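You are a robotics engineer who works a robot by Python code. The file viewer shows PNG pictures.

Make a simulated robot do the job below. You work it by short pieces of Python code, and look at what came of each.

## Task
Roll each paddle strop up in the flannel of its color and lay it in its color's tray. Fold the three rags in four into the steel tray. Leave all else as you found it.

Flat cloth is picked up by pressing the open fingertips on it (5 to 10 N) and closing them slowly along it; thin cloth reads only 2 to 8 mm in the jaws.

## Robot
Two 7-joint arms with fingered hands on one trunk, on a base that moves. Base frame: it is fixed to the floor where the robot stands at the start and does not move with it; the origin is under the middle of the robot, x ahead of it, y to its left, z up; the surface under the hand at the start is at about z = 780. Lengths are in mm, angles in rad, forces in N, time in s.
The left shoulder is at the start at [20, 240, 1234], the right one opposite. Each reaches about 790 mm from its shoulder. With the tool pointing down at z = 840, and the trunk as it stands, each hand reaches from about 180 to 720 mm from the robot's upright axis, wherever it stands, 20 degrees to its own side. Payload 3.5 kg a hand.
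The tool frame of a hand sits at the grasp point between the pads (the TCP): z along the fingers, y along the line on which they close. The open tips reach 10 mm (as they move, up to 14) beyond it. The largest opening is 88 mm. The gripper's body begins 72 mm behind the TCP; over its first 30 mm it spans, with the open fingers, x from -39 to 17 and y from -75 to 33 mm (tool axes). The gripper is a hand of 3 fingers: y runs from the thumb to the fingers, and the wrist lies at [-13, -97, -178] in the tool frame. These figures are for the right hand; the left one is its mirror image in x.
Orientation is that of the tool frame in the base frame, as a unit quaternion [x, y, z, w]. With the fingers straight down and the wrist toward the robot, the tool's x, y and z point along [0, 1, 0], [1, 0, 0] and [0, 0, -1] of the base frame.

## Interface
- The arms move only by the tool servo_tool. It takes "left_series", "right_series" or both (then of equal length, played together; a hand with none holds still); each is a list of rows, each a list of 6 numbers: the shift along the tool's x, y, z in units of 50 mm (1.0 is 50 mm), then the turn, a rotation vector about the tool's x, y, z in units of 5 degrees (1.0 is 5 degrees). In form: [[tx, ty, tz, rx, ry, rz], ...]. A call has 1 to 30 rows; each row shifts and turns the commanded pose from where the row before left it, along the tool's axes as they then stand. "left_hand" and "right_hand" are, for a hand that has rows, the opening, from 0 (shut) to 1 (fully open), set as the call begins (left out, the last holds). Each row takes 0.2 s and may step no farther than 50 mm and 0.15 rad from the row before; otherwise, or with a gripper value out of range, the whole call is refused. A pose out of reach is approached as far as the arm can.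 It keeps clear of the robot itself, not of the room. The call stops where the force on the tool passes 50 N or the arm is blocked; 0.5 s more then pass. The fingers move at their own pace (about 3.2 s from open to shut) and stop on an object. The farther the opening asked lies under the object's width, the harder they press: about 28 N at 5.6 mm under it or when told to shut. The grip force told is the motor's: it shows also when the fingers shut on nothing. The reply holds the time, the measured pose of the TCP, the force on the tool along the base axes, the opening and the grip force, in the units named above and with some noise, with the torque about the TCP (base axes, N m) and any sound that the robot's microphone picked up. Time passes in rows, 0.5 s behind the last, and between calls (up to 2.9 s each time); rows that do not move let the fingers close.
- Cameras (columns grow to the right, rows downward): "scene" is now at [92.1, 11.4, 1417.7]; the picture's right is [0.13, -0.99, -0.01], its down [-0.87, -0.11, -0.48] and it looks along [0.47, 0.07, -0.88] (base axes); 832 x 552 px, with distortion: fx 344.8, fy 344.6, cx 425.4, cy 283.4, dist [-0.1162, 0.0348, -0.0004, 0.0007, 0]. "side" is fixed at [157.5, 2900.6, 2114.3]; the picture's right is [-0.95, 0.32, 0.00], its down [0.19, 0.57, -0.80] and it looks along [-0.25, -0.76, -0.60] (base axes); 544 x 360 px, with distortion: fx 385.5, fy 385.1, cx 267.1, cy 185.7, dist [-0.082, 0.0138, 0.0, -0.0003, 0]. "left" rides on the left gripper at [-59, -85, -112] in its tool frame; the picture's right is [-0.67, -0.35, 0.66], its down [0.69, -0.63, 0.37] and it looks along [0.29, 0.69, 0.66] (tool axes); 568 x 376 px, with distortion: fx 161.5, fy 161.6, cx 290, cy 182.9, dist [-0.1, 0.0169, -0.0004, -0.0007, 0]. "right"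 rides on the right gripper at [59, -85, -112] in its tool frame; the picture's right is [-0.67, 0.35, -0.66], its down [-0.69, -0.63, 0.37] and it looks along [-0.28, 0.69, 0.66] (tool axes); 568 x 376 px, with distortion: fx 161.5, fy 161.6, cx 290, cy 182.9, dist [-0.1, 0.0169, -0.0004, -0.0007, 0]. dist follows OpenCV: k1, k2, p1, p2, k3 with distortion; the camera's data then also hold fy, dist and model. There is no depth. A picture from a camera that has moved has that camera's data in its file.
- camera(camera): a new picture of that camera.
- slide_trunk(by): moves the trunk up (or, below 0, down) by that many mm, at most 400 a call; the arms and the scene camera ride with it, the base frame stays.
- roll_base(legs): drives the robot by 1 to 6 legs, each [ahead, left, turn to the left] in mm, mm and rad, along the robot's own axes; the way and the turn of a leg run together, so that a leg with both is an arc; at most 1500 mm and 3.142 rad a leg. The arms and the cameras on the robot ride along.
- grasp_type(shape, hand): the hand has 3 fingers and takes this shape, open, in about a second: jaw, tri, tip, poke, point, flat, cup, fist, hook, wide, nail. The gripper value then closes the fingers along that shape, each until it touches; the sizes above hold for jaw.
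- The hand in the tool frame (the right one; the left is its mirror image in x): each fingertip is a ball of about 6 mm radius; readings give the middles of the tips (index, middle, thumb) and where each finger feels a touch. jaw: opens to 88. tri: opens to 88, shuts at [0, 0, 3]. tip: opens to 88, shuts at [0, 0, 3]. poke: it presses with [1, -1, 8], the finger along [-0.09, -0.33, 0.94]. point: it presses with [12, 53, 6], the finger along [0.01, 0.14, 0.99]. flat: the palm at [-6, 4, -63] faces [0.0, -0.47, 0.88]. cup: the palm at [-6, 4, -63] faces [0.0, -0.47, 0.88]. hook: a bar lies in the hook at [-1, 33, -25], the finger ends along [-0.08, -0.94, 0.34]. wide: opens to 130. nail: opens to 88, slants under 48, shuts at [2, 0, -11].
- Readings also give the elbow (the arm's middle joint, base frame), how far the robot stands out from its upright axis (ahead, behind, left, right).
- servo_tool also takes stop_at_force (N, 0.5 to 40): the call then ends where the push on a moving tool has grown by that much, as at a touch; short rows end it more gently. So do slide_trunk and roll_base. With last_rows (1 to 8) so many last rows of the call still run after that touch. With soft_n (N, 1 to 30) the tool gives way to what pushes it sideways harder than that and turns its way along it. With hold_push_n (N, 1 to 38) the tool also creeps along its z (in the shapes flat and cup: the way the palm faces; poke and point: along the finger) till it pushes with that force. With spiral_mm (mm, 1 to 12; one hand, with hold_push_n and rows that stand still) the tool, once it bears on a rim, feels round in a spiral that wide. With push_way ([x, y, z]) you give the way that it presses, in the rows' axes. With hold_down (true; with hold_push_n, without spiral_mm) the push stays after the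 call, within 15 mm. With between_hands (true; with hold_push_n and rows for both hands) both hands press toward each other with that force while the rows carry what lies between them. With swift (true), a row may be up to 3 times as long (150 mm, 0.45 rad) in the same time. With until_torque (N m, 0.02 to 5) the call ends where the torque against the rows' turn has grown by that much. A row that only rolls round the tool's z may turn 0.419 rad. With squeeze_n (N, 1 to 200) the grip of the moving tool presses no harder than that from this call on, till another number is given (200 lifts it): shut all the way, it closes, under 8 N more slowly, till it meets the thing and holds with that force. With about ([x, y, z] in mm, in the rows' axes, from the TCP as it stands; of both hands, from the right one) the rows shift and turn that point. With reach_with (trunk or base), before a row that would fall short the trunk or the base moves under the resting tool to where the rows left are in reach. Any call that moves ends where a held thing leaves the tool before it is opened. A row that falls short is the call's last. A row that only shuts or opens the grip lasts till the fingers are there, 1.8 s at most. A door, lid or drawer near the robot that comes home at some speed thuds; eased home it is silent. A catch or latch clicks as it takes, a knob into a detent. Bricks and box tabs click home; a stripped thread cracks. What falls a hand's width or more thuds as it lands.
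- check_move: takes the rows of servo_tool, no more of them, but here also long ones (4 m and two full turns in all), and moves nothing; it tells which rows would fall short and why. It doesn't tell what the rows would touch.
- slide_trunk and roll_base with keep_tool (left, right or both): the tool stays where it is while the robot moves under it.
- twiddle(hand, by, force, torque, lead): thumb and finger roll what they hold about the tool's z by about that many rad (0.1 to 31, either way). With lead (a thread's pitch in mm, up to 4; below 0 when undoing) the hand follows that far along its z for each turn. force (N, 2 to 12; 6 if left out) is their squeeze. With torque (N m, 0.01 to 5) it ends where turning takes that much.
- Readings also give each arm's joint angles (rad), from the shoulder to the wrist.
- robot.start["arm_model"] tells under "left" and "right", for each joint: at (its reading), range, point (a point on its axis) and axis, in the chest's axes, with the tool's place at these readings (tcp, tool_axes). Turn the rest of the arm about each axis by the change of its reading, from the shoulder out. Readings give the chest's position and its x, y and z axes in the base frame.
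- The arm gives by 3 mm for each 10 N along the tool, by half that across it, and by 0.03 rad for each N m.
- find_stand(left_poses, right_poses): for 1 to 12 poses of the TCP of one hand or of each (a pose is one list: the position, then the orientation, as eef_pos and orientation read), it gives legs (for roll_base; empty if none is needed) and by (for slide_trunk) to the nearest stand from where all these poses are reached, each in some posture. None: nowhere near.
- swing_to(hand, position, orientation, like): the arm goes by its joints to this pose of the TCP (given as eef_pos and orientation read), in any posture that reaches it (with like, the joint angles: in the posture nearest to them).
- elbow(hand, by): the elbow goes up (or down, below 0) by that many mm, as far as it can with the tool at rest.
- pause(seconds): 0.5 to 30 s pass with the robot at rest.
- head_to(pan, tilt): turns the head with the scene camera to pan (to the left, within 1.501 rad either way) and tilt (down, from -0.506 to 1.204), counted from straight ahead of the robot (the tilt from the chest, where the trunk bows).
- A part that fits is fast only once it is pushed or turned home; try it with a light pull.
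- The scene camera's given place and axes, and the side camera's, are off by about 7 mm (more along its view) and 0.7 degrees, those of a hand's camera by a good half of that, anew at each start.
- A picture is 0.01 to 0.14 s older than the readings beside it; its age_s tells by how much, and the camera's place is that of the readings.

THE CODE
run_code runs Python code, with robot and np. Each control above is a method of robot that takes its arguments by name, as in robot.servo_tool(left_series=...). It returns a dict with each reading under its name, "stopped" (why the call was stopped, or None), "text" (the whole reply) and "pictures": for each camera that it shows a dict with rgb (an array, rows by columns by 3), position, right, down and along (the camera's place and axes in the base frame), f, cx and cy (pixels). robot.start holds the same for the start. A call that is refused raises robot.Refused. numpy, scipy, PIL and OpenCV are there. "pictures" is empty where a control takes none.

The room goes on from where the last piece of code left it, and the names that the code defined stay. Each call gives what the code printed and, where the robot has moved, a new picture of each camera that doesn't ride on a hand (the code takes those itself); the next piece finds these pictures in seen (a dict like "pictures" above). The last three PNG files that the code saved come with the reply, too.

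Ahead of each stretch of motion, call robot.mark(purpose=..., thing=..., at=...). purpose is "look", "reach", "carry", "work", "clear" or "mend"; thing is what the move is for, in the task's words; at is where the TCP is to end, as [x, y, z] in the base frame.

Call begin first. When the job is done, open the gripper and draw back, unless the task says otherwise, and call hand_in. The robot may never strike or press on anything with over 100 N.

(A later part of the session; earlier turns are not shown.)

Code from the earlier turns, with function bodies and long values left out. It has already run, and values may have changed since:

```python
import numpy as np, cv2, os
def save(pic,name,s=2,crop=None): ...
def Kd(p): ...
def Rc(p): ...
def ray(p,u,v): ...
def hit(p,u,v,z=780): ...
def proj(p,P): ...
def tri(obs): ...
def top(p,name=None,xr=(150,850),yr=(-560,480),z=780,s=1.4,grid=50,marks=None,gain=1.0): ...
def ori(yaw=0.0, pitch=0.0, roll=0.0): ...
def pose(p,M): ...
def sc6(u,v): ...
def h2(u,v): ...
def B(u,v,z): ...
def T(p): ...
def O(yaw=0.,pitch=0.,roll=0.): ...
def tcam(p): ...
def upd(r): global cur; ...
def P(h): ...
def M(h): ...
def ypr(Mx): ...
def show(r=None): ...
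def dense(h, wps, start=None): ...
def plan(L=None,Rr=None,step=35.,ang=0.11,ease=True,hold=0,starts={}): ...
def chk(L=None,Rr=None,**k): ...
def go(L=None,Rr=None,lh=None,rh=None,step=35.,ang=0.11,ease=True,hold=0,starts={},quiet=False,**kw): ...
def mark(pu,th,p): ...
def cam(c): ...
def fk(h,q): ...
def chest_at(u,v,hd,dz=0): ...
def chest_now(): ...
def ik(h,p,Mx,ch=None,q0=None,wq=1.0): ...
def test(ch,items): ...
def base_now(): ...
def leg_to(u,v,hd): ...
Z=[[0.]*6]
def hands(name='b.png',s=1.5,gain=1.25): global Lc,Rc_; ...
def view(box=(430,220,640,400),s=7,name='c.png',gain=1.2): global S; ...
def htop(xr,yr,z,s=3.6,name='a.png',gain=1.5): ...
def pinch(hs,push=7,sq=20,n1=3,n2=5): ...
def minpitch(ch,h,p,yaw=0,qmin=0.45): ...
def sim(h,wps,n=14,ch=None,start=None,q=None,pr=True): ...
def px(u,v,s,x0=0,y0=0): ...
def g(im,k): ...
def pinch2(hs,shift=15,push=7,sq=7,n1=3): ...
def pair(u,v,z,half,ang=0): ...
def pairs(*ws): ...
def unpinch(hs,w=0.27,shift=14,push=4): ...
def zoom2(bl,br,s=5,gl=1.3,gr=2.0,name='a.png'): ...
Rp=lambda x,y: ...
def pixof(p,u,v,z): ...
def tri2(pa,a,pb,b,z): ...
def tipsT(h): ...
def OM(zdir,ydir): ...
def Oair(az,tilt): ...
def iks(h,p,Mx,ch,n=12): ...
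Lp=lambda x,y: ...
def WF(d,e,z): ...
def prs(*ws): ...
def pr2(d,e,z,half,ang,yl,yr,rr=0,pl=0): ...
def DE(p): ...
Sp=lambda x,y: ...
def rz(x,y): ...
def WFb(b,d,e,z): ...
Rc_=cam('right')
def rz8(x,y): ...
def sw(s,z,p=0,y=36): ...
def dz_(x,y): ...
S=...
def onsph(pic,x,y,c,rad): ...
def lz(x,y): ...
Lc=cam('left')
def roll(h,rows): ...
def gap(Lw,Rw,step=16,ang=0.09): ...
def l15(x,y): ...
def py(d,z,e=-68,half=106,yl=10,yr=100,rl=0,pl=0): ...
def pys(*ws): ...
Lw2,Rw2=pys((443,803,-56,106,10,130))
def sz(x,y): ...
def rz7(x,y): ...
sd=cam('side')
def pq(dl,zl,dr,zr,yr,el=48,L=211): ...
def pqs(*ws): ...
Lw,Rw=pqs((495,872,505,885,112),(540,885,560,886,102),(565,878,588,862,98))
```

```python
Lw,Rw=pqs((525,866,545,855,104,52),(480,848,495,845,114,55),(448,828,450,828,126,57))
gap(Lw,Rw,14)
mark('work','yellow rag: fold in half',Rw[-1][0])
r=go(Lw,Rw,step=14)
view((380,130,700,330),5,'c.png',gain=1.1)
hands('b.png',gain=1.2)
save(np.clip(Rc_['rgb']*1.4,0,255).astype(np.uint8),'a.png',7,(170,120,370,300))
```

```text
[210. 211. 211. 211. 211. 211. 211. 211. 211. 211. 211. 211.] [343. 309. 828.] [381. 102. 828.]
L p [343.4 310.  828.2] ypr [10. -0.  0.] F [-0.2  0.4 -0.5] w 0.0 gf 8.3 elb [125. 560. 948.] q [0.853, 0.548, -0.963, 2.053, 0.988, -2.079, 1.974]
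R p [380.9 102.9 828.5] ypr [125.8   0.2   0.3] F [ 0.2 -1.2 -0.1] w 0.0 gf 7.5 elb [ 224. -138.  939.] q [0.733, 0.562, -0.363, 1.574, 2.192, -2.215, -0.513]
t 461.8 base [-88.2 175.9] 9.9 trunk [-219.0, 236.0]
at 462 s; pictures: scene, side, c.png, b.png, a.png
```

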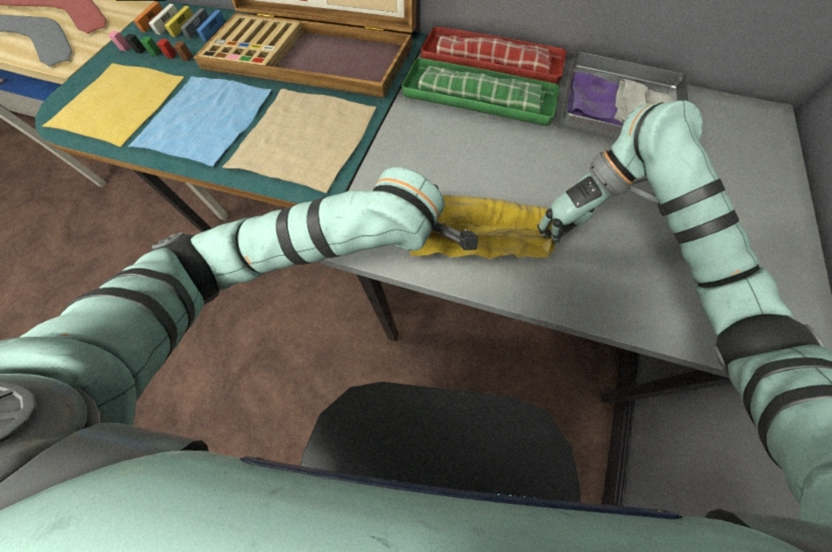

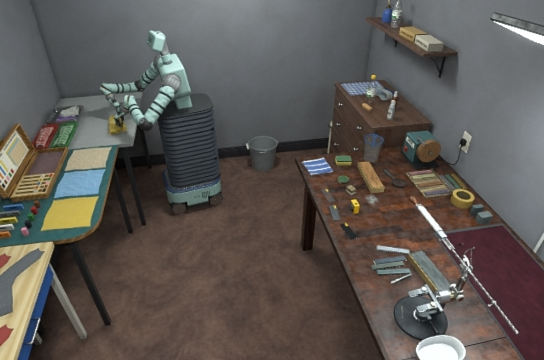

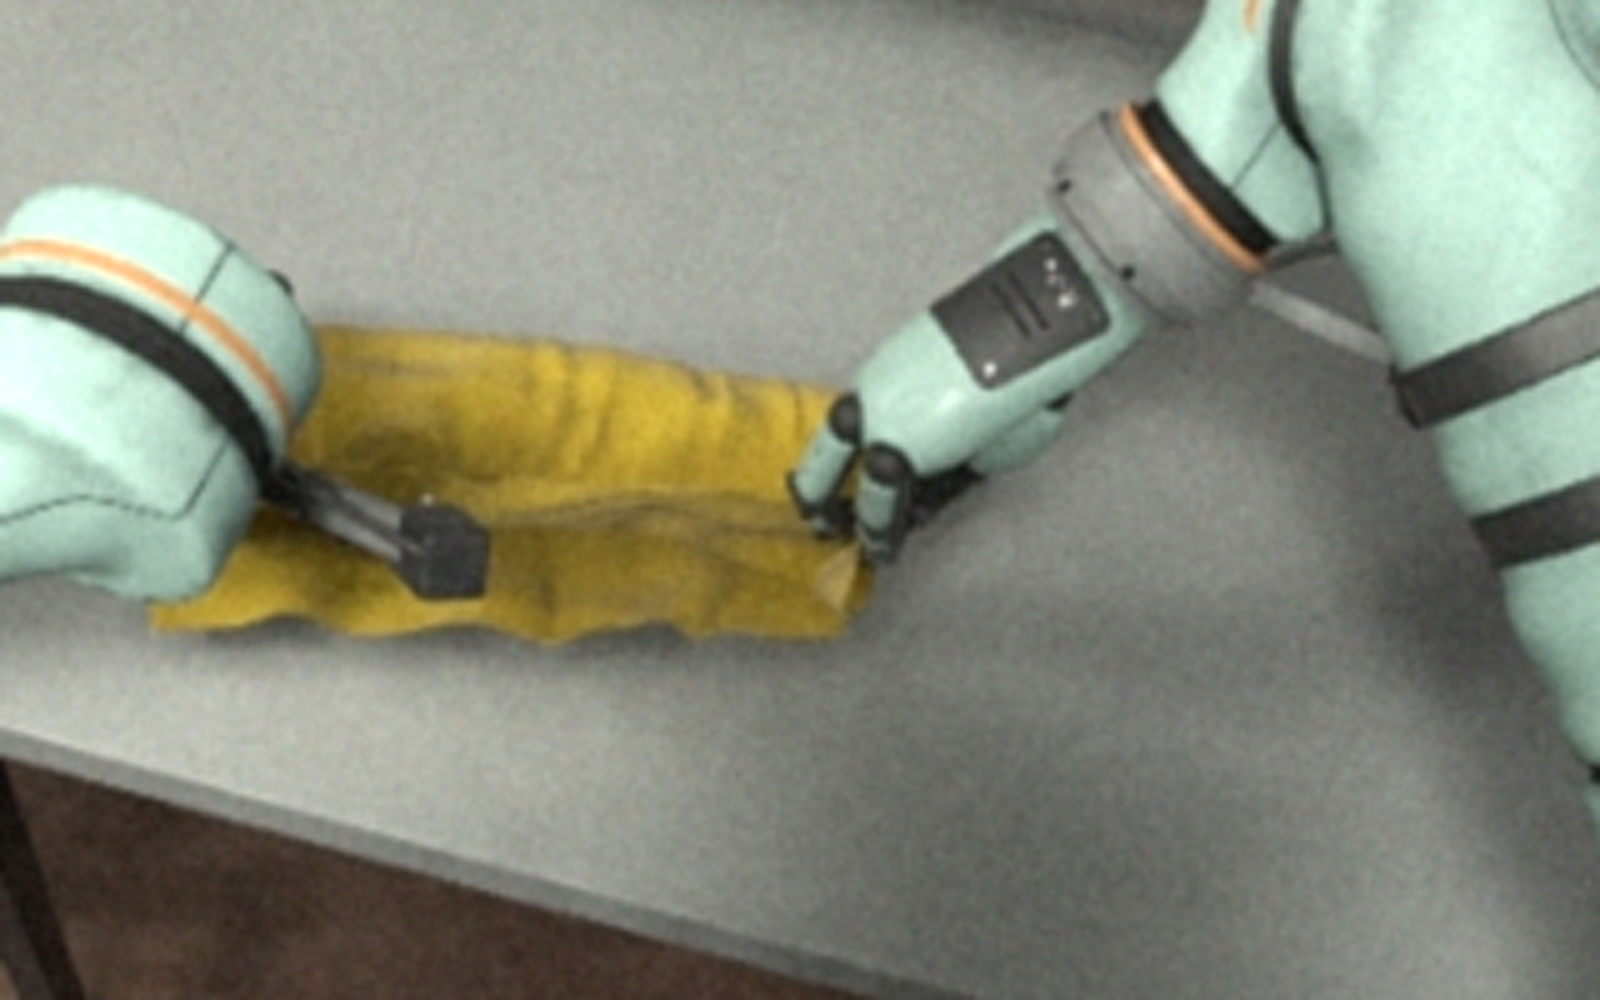

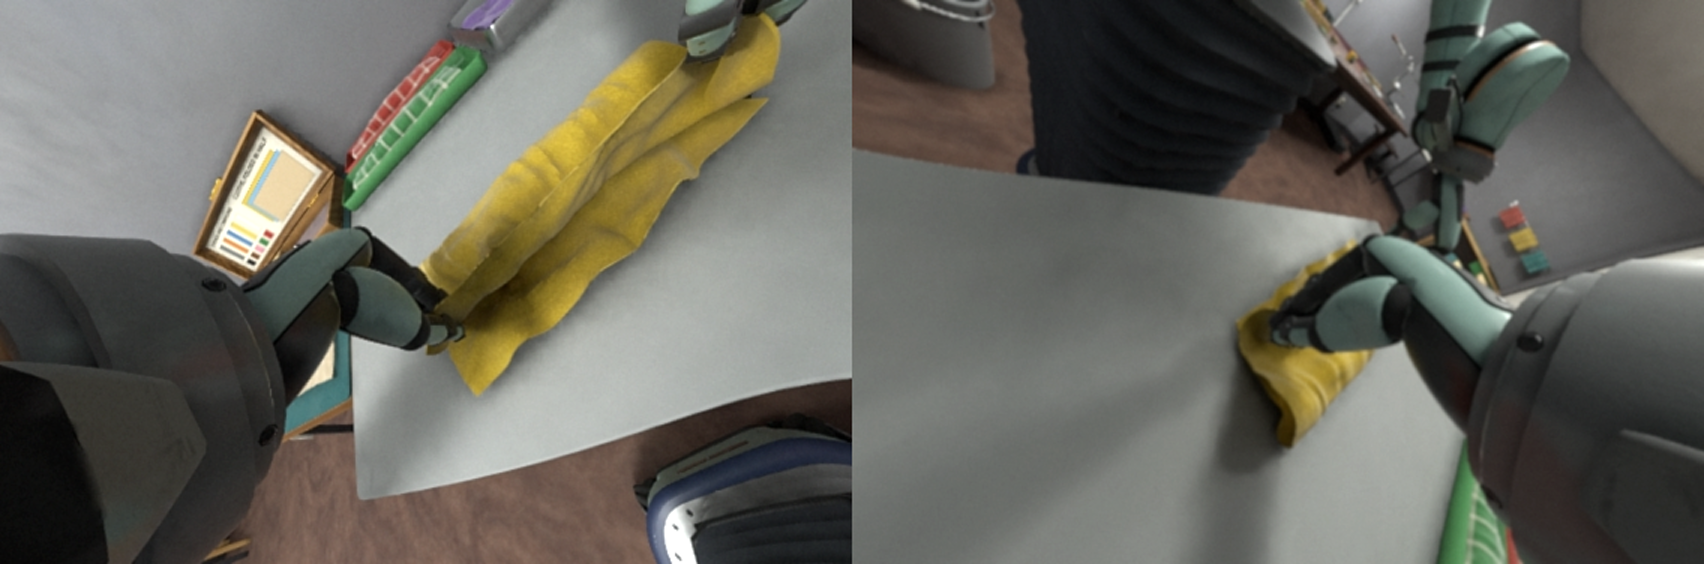

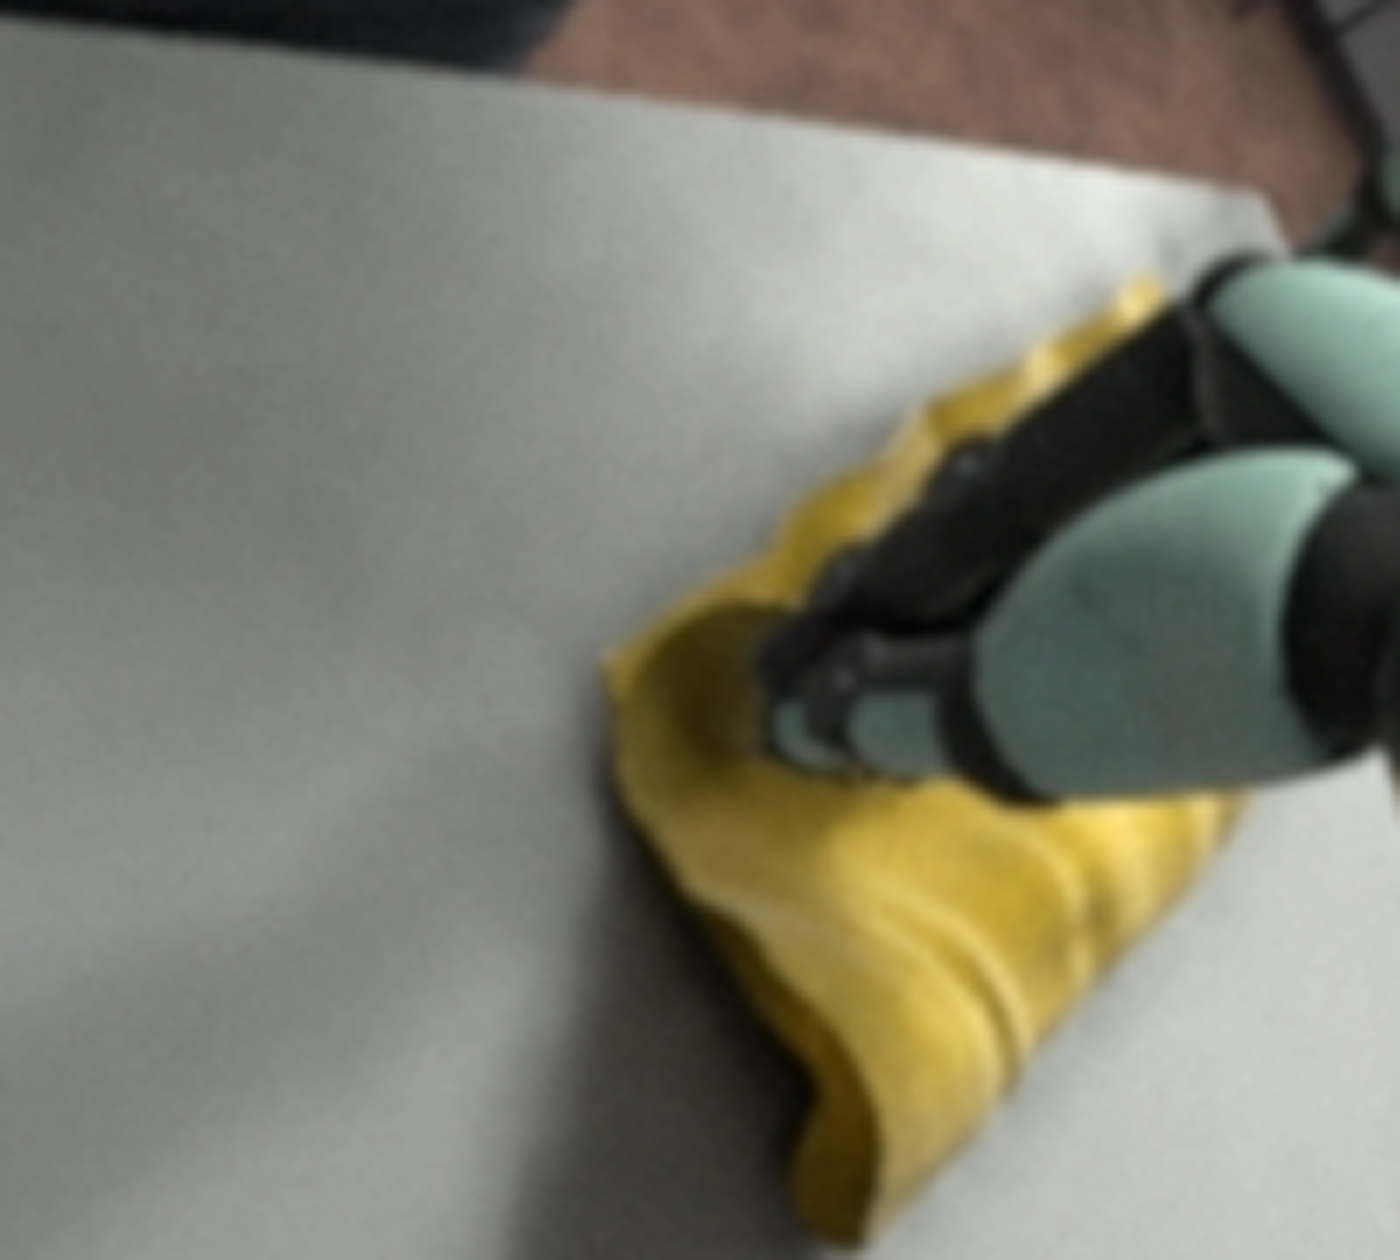

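```python
for n,a,b in [('BL',sz(152,628),l15(477,395)),('BR',sz(845,636),l15(767,99)),('mid',sz(550,643),l15(638,248)),('bulge',sz(835,612),l15(775,75))]:
    t=tri([a,b]);print(n,t,np.round(DE(t[0])))
print('BR r',DE(hit(*rz7(603,660),786)))
print('foldR',DE(hit(*rz7(850,1248),788)))
print('fold',[np.round(DE(hit(*sz(x,y),795))) for x,y in [(330,327),(560,342),(700,368),(840,392)]])
print(DE(P('left')),DE(P('right')))
```

```text
BL (array([303.9, 328.9, 782.7]), [0.15677461874483953, 0.15677461874471124]) [413.  83. 783.]
BR (array([372.8,  94.5, 779.2]), [0.5101561902110435, 0.5101561902111551]) [ 440. -160.  779.]
mid (array([338. , 194.7, 781.2]), [0.9099322534174196, 0.9099322534174532]) [423. -55. 781.]
bulge (array([367.2, 104. , 801.6]), [0.4199328455229663, 0.41993284552304055]) [ 436. -149.  802.]
BR r [ 439. -154.  786.]
foldR [ 537. -164.  788.]
fold [array([540.,  34., 795.]), array([543., -52., 795.]), array([ 538., -104.,  795.]), array([ 534., -156.,  795.])]
[449.  58. 828.] [ 450. -153.  828.]
at 462 s; pictures: none, as the robot has not moved
```

```python
Lw,Rw=pqs((436,815,434,816,138,59),(432,803,429,804,148,60))
_=sim('right',Rw,n=2)
r=go(Lw,Rw,step=9,ang=0.1,quiet=True)
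hands('a.png',gain=1.2)
mark('clear','yellow rag: let go of the corners',WF(400,-158,800))
r=upd(robot.servo_tool(left_series=Z*2,right_series=Z*2,left_hand=0.2,right_hand=0.2))
r=go([(WF(404,66,799),O(10))],[(WF(404,-160,800),O(148))],step=7)
hands('b.png',gain=1.2)
view((380,130,700,330),5,'c.png',gain=1.1)
```

```text
[381. 103. 828.] 0.0 [ 227. -137.  937.] [ 449.   32. 1006.] [0.73, 0.56, -0.36, 1.57, 2.19, -2.21, -0.51]
[365. 101. 816.] 0.0 [ 229. -134.  938.] [446.  46. 994.] [0.75, 0.56, -0.43, 1.55, 2.28, -2.31, -0.62]
[360. 101. 804.] 0.0 [ 235. -126.  941.] [449.  61. 982.] [0.78, 0.54, -0.49, 1.5, 2.34, -2.4, -0.71]
L p [297.7 310.6 798.7] ypr [10.  -0.  -0.2] F [-0.5 -0.9 -0.1] w 18.9 gf 0.0 elb [ 95. 570. 929.] q [0.745, 0.574, -1.044, 2.154, 0.883, -2.089, 2.04]
R p [337.3  88.1 800.4] ypr [148.3   0.   -0.3] F [ 0.7 -1.1  1. ] w 18.6 gf 0.0 elb [ 216. -147.  934.] q [0.7, 0.593, -0.485, 1.621, 2.347, -2.382, -0.688]
t 466.8 base [-88.2 175.9] 9.9 trunk [-219.0, 236.0]
at 467 s; pictures: scene, side, a.png, b.png, c.png
```

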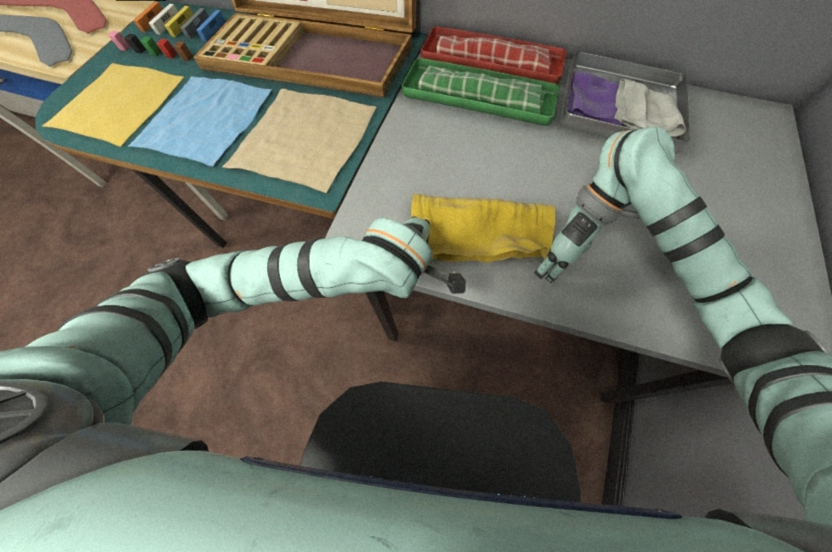

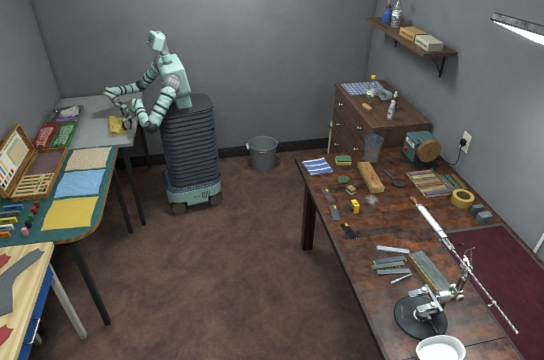

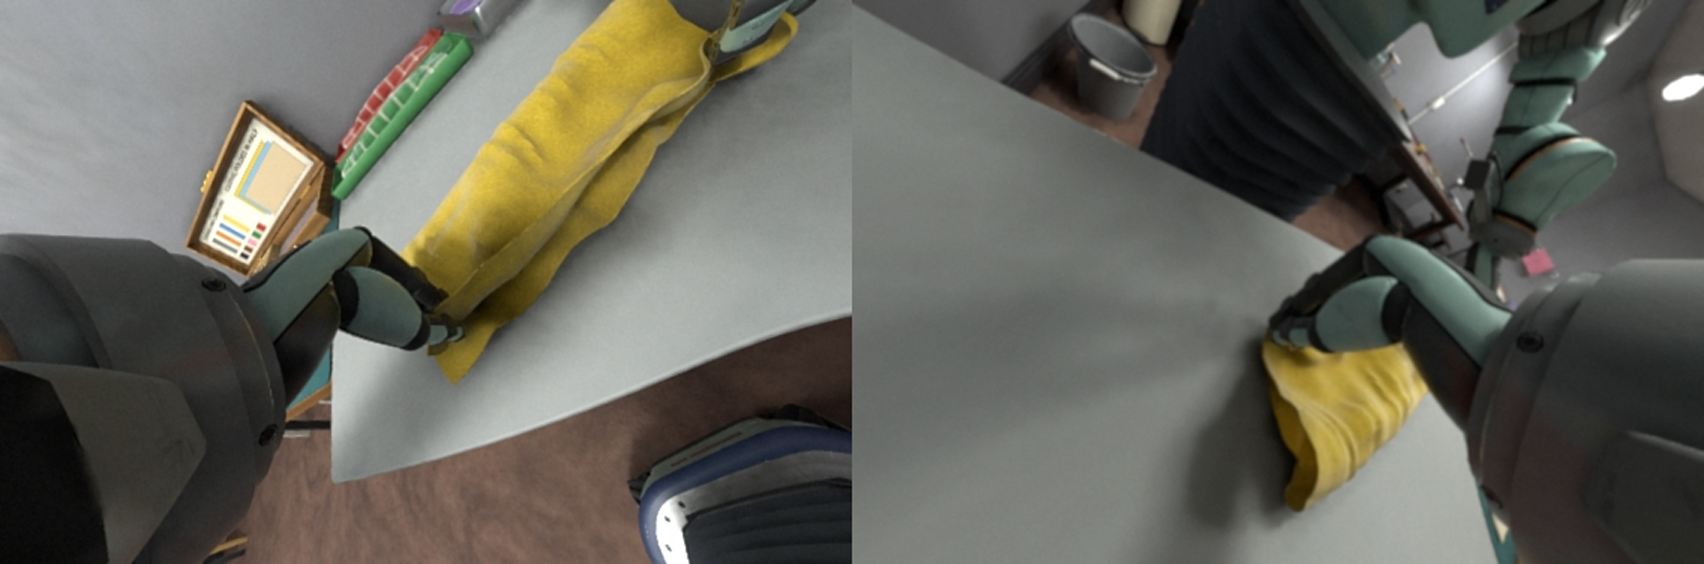

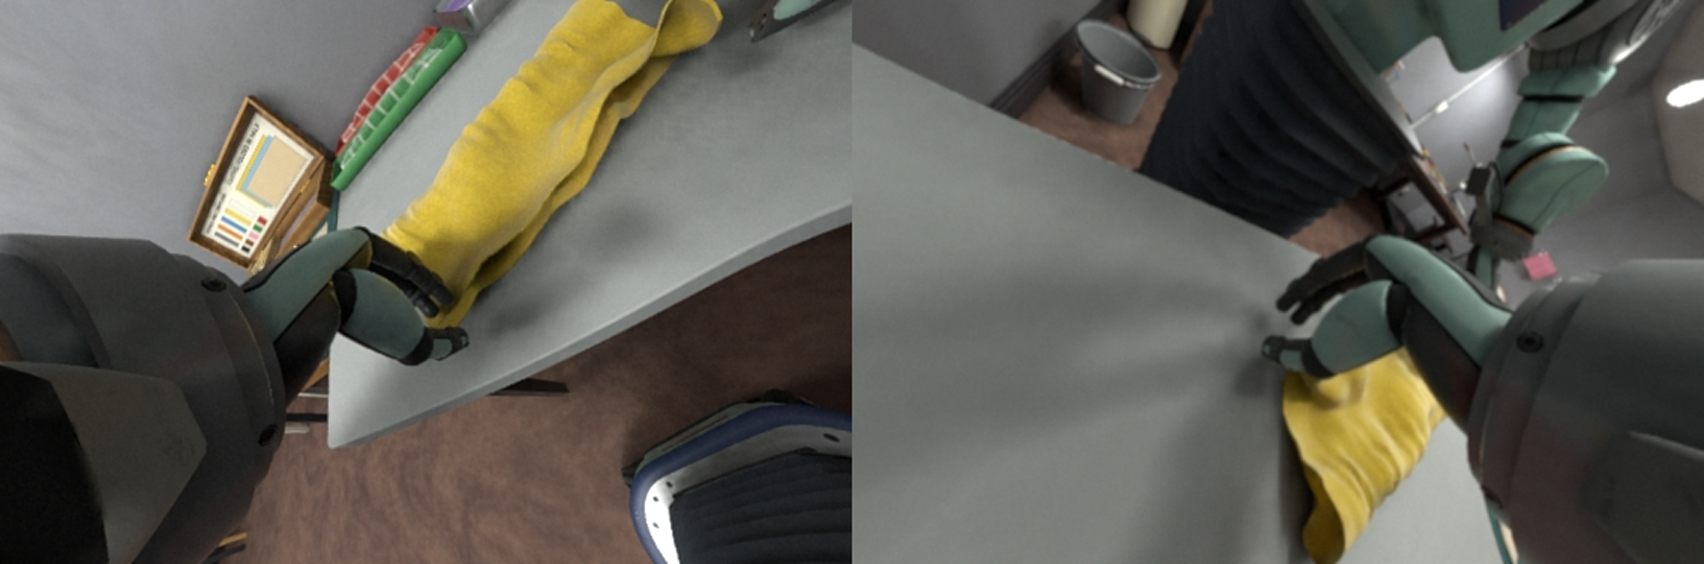

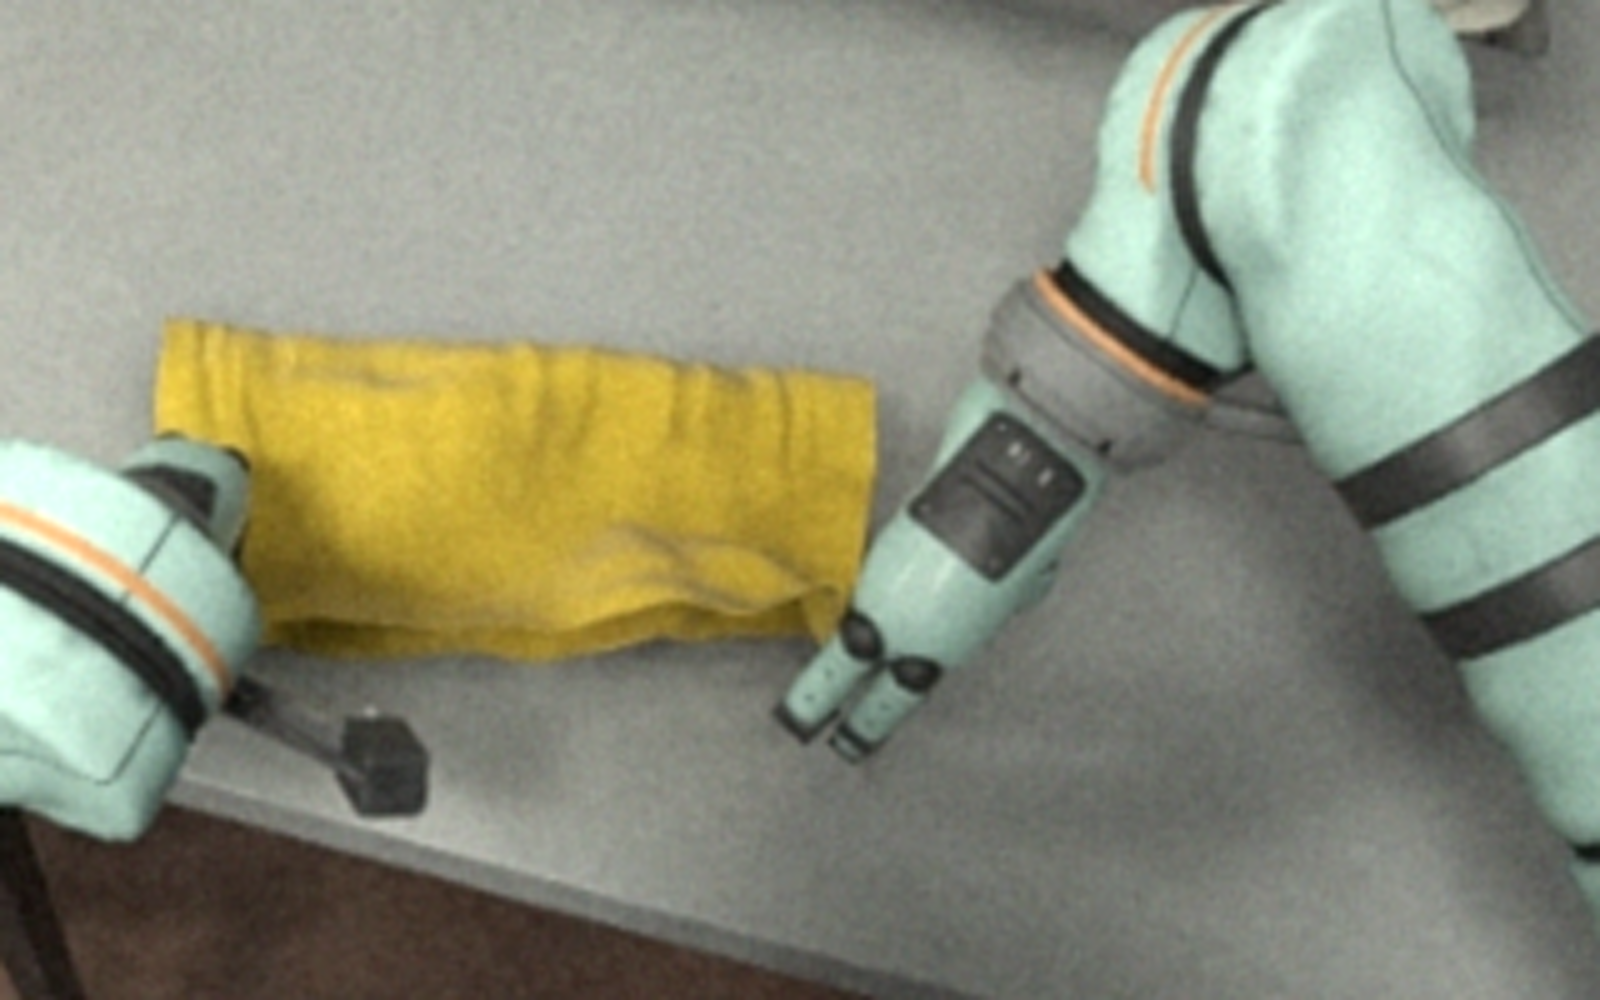

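```python
mark('clear','yellow rag: draw back from the corners',(340,385,900))
r=go([((296,318,840),O(10)),((340,385,900),O(10))],[((338,84,835),O(138)),((385,110,870),O(105))],step=22,ang=0.12)
view((380,150,620,310),6.5,'c.png',gain=1.1)
hands('b.png',gain=1.2)
top(S,'a.png',xr=(280,520),yr=(50,370),z=790,s=4.5,gain=1.15)
```

```text
L p [340.1 384.5 900.2] ypr [10.  -0.2  0. ] F [-1.1 -1.4  0.3] w 18.9 gf 0.0 elb [107. 614. 979.] q [0.838, 0.745, -0.709, 2.225, 1.269, -2.183, 1.906]
R p [385.4 110.4 869.4] ypr [105.1  -0.1   0.2] F [-1.5 -3.1 -0.7] w 18.6 gf 0.0 elb [ 219. -155.  943.] q [0.707, 0.618, -0.311, 1.761, 2.039, -2.018, -0.216]
t 468.9 base [-88.2 175.9] 9.9 trunk [-219.0, 236.0]
at 469 s; pictures: scene, side, c.png, b.png, a.png
```

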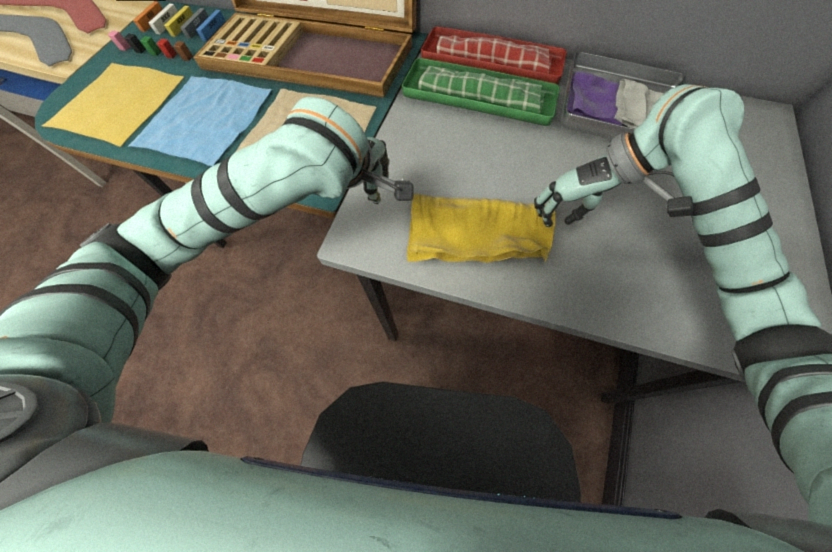

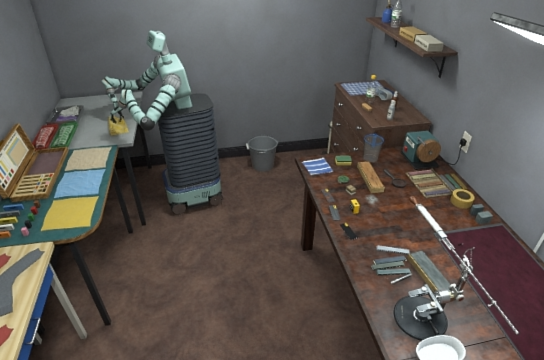

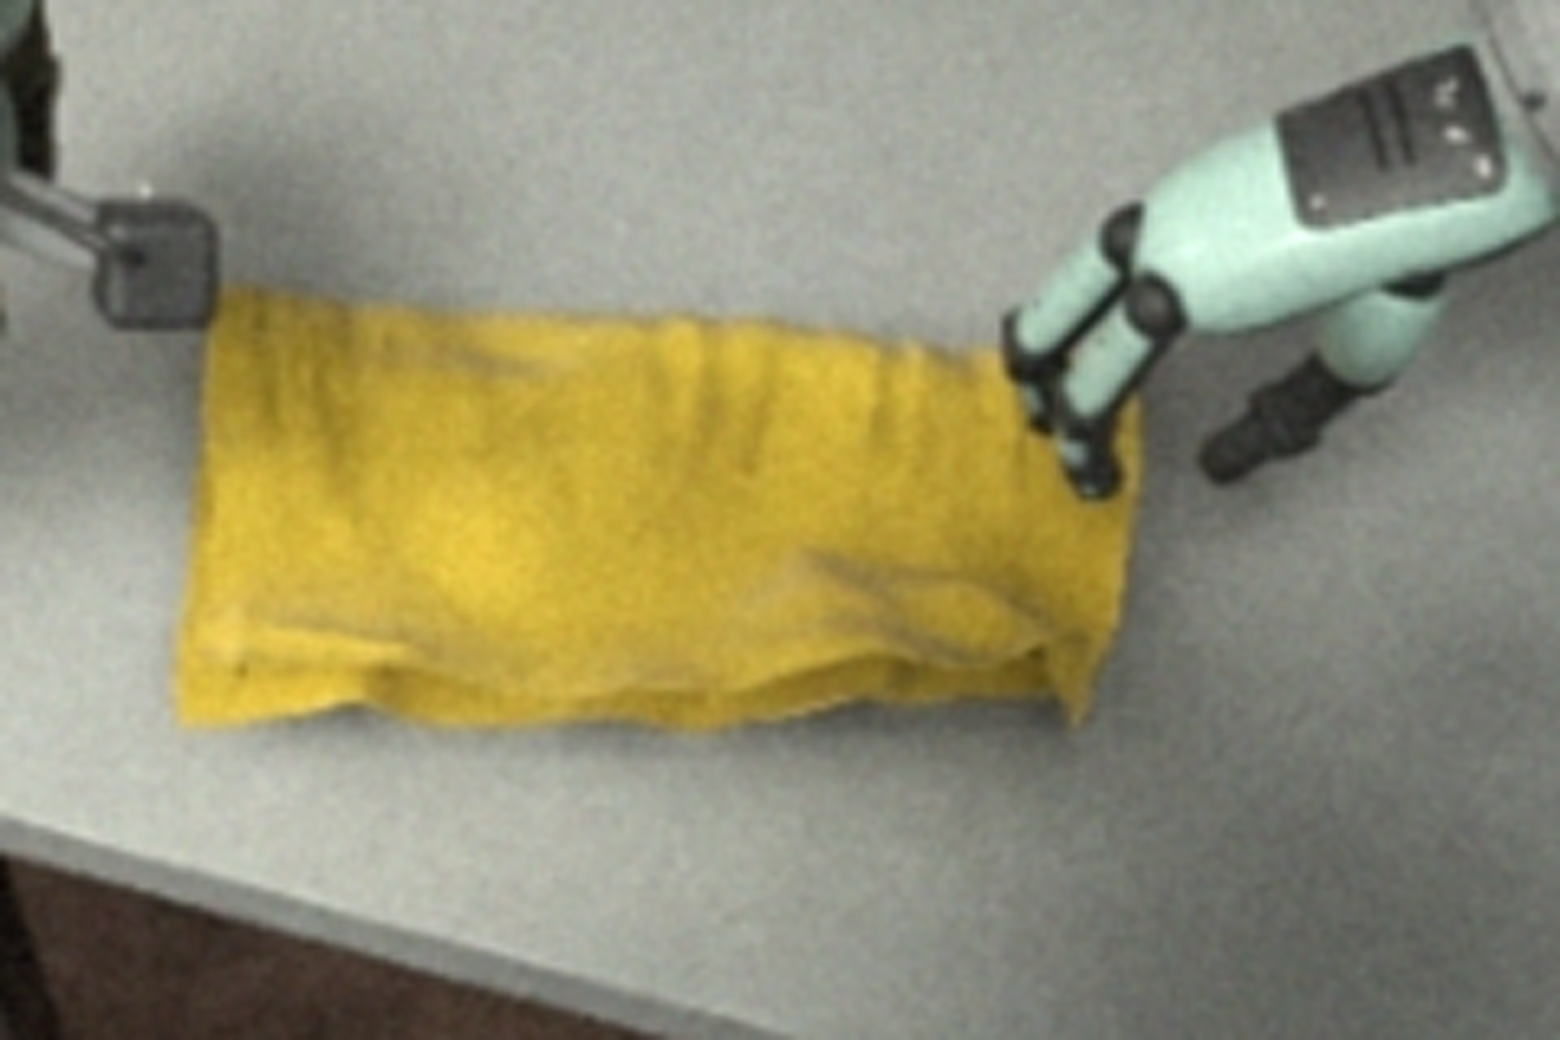

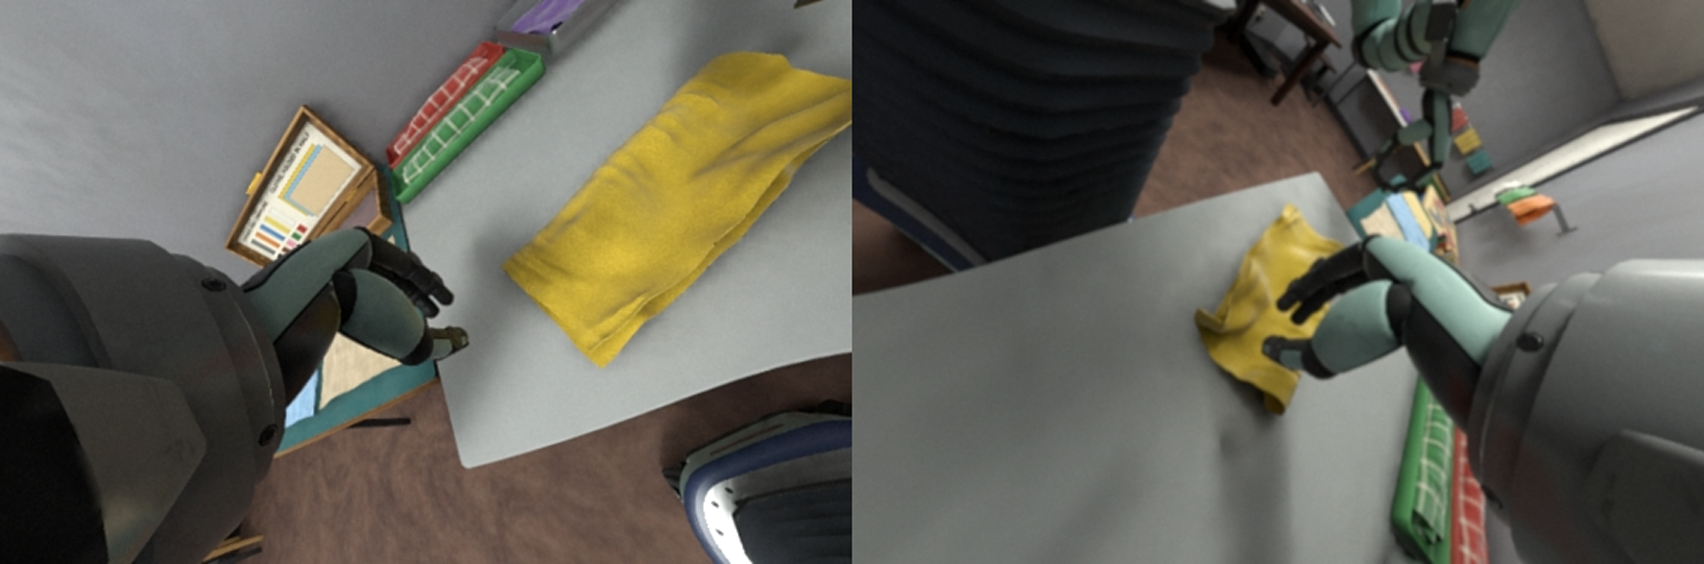

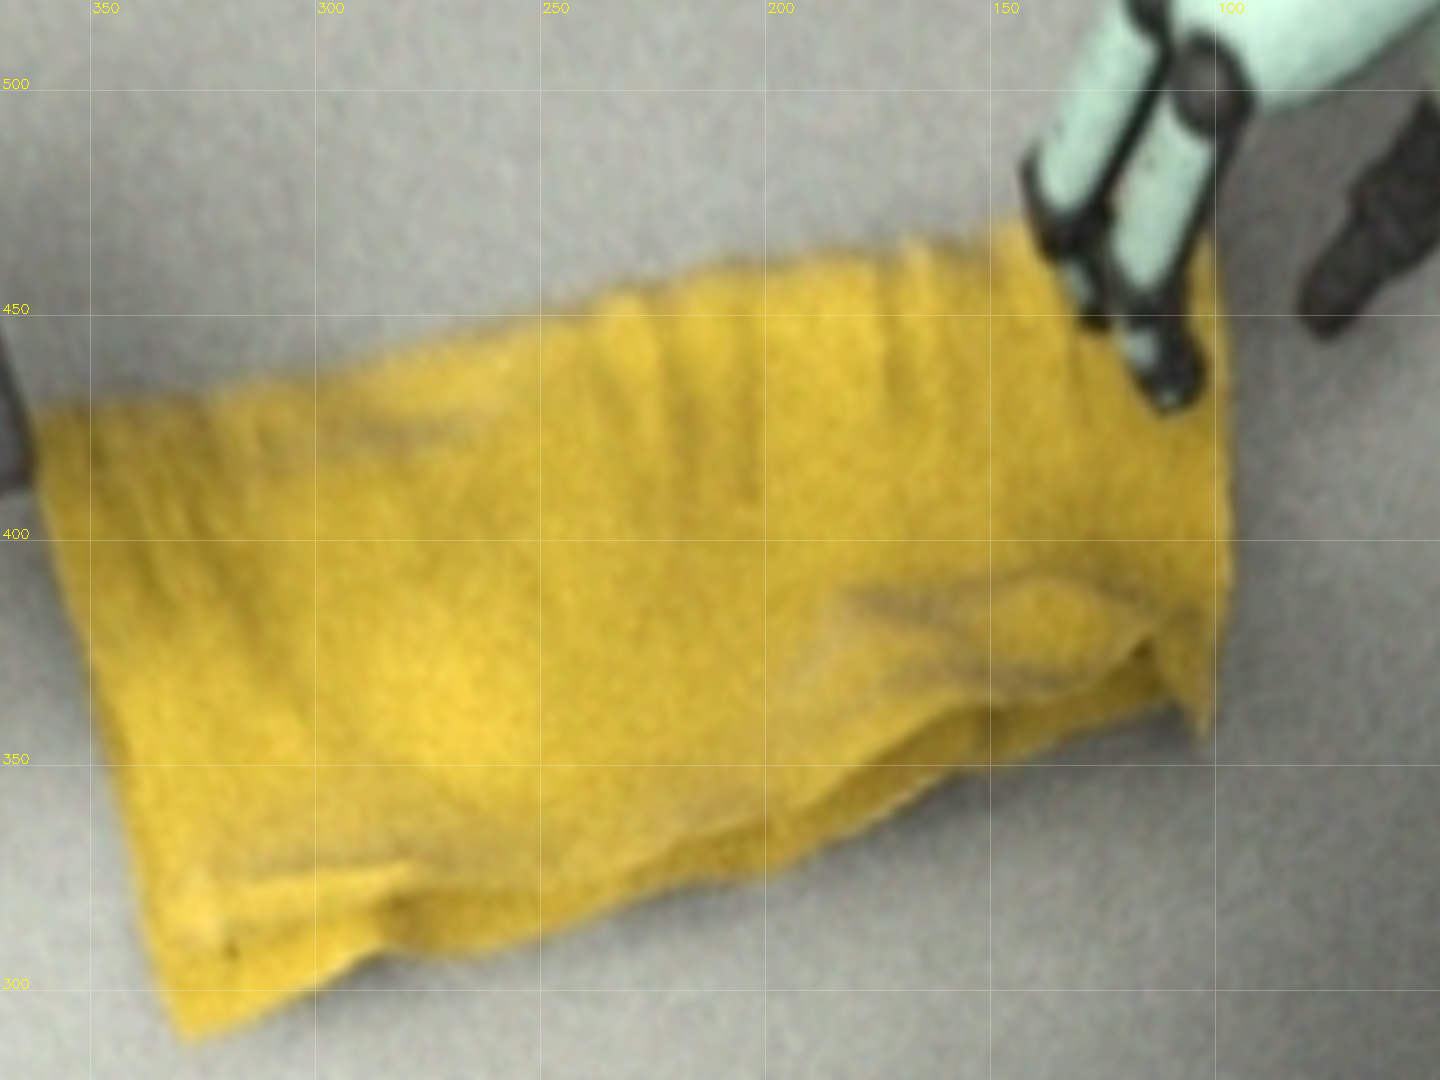

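```python
mark('reach','yellow rag: middle of the halved strip',(386,222,794))
r=go(None,[((386,195,850),O(103.5)),((386,222,818),O(103.5)),((386,222,795),O(103.5))],rh=0.43,step=18)
mark('work','yellow rag: pinch the middle',(386,222,792))
pinch(['right'],push=8,sq=8,n2=7)
hands('b.png')
mark('work','yellow rag: lift to fold in four',(390,218,865))
r=go(None,[((386,222,820),O(103.5)),((390,218,865),O(98))],step=13)
view((380,130,620,310),6.5,'c.png',gain=1.1)
hands('a.png')
```

```text
L p [340.4 385.1 899.7] ypr [10. -0.  0.] F [-0.7  0.6  0. ] w 18.9 gf 0.1 elb [107. 614. 979.] q [0.836, 0.745, -0.709, 2.224, 1.264, -2.182, 1.904]
R p [386.  221.6 795.3] ypr [103.3  -0.2  -0.1] F [-0.7 -0.8  0.6] w 38.4 gf 0.1 elb [213. -60. 909.] q [0.738, 0.29, -0.417, 1.511, 1.63, -1.834, -0.353]
t 471.4 base [-88.2 175.9] 9.9 trunk [-219.0, 236.0]
pressed [(array([385.9, 222.1, 791.4]), 3.5, 38.4)] None
shut [(array([385.9, 221.8, 791.4]), 10.3, 0.0, 7.7)] None
L p [340.4 385.1 899.7] ypr [10. -0.  0.] F [-0.6 -0.2  1.2] w 18.9 gf 0.0 elb [107. 614. 979.] q [0.836, 0.745, -0.709, 2.224, 1.264, -2.182, 1.902]
R p [389.9 218.2 862.2] ypr [97.9 -0.1  0.3] F [-0.8 -0.5 -1.7] w 0.0 gf 7.6 elb [236. -73. 932.] q [0.819, 0.368, -0.412, 1.648, 1.731, -1.908, -0.082]
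t 477.6 base [-88.2 175.9] 9.9 trunk [-219.0, 236.0]
at 478 s; pictures: scene, side, b.png, c.png, a.png
```

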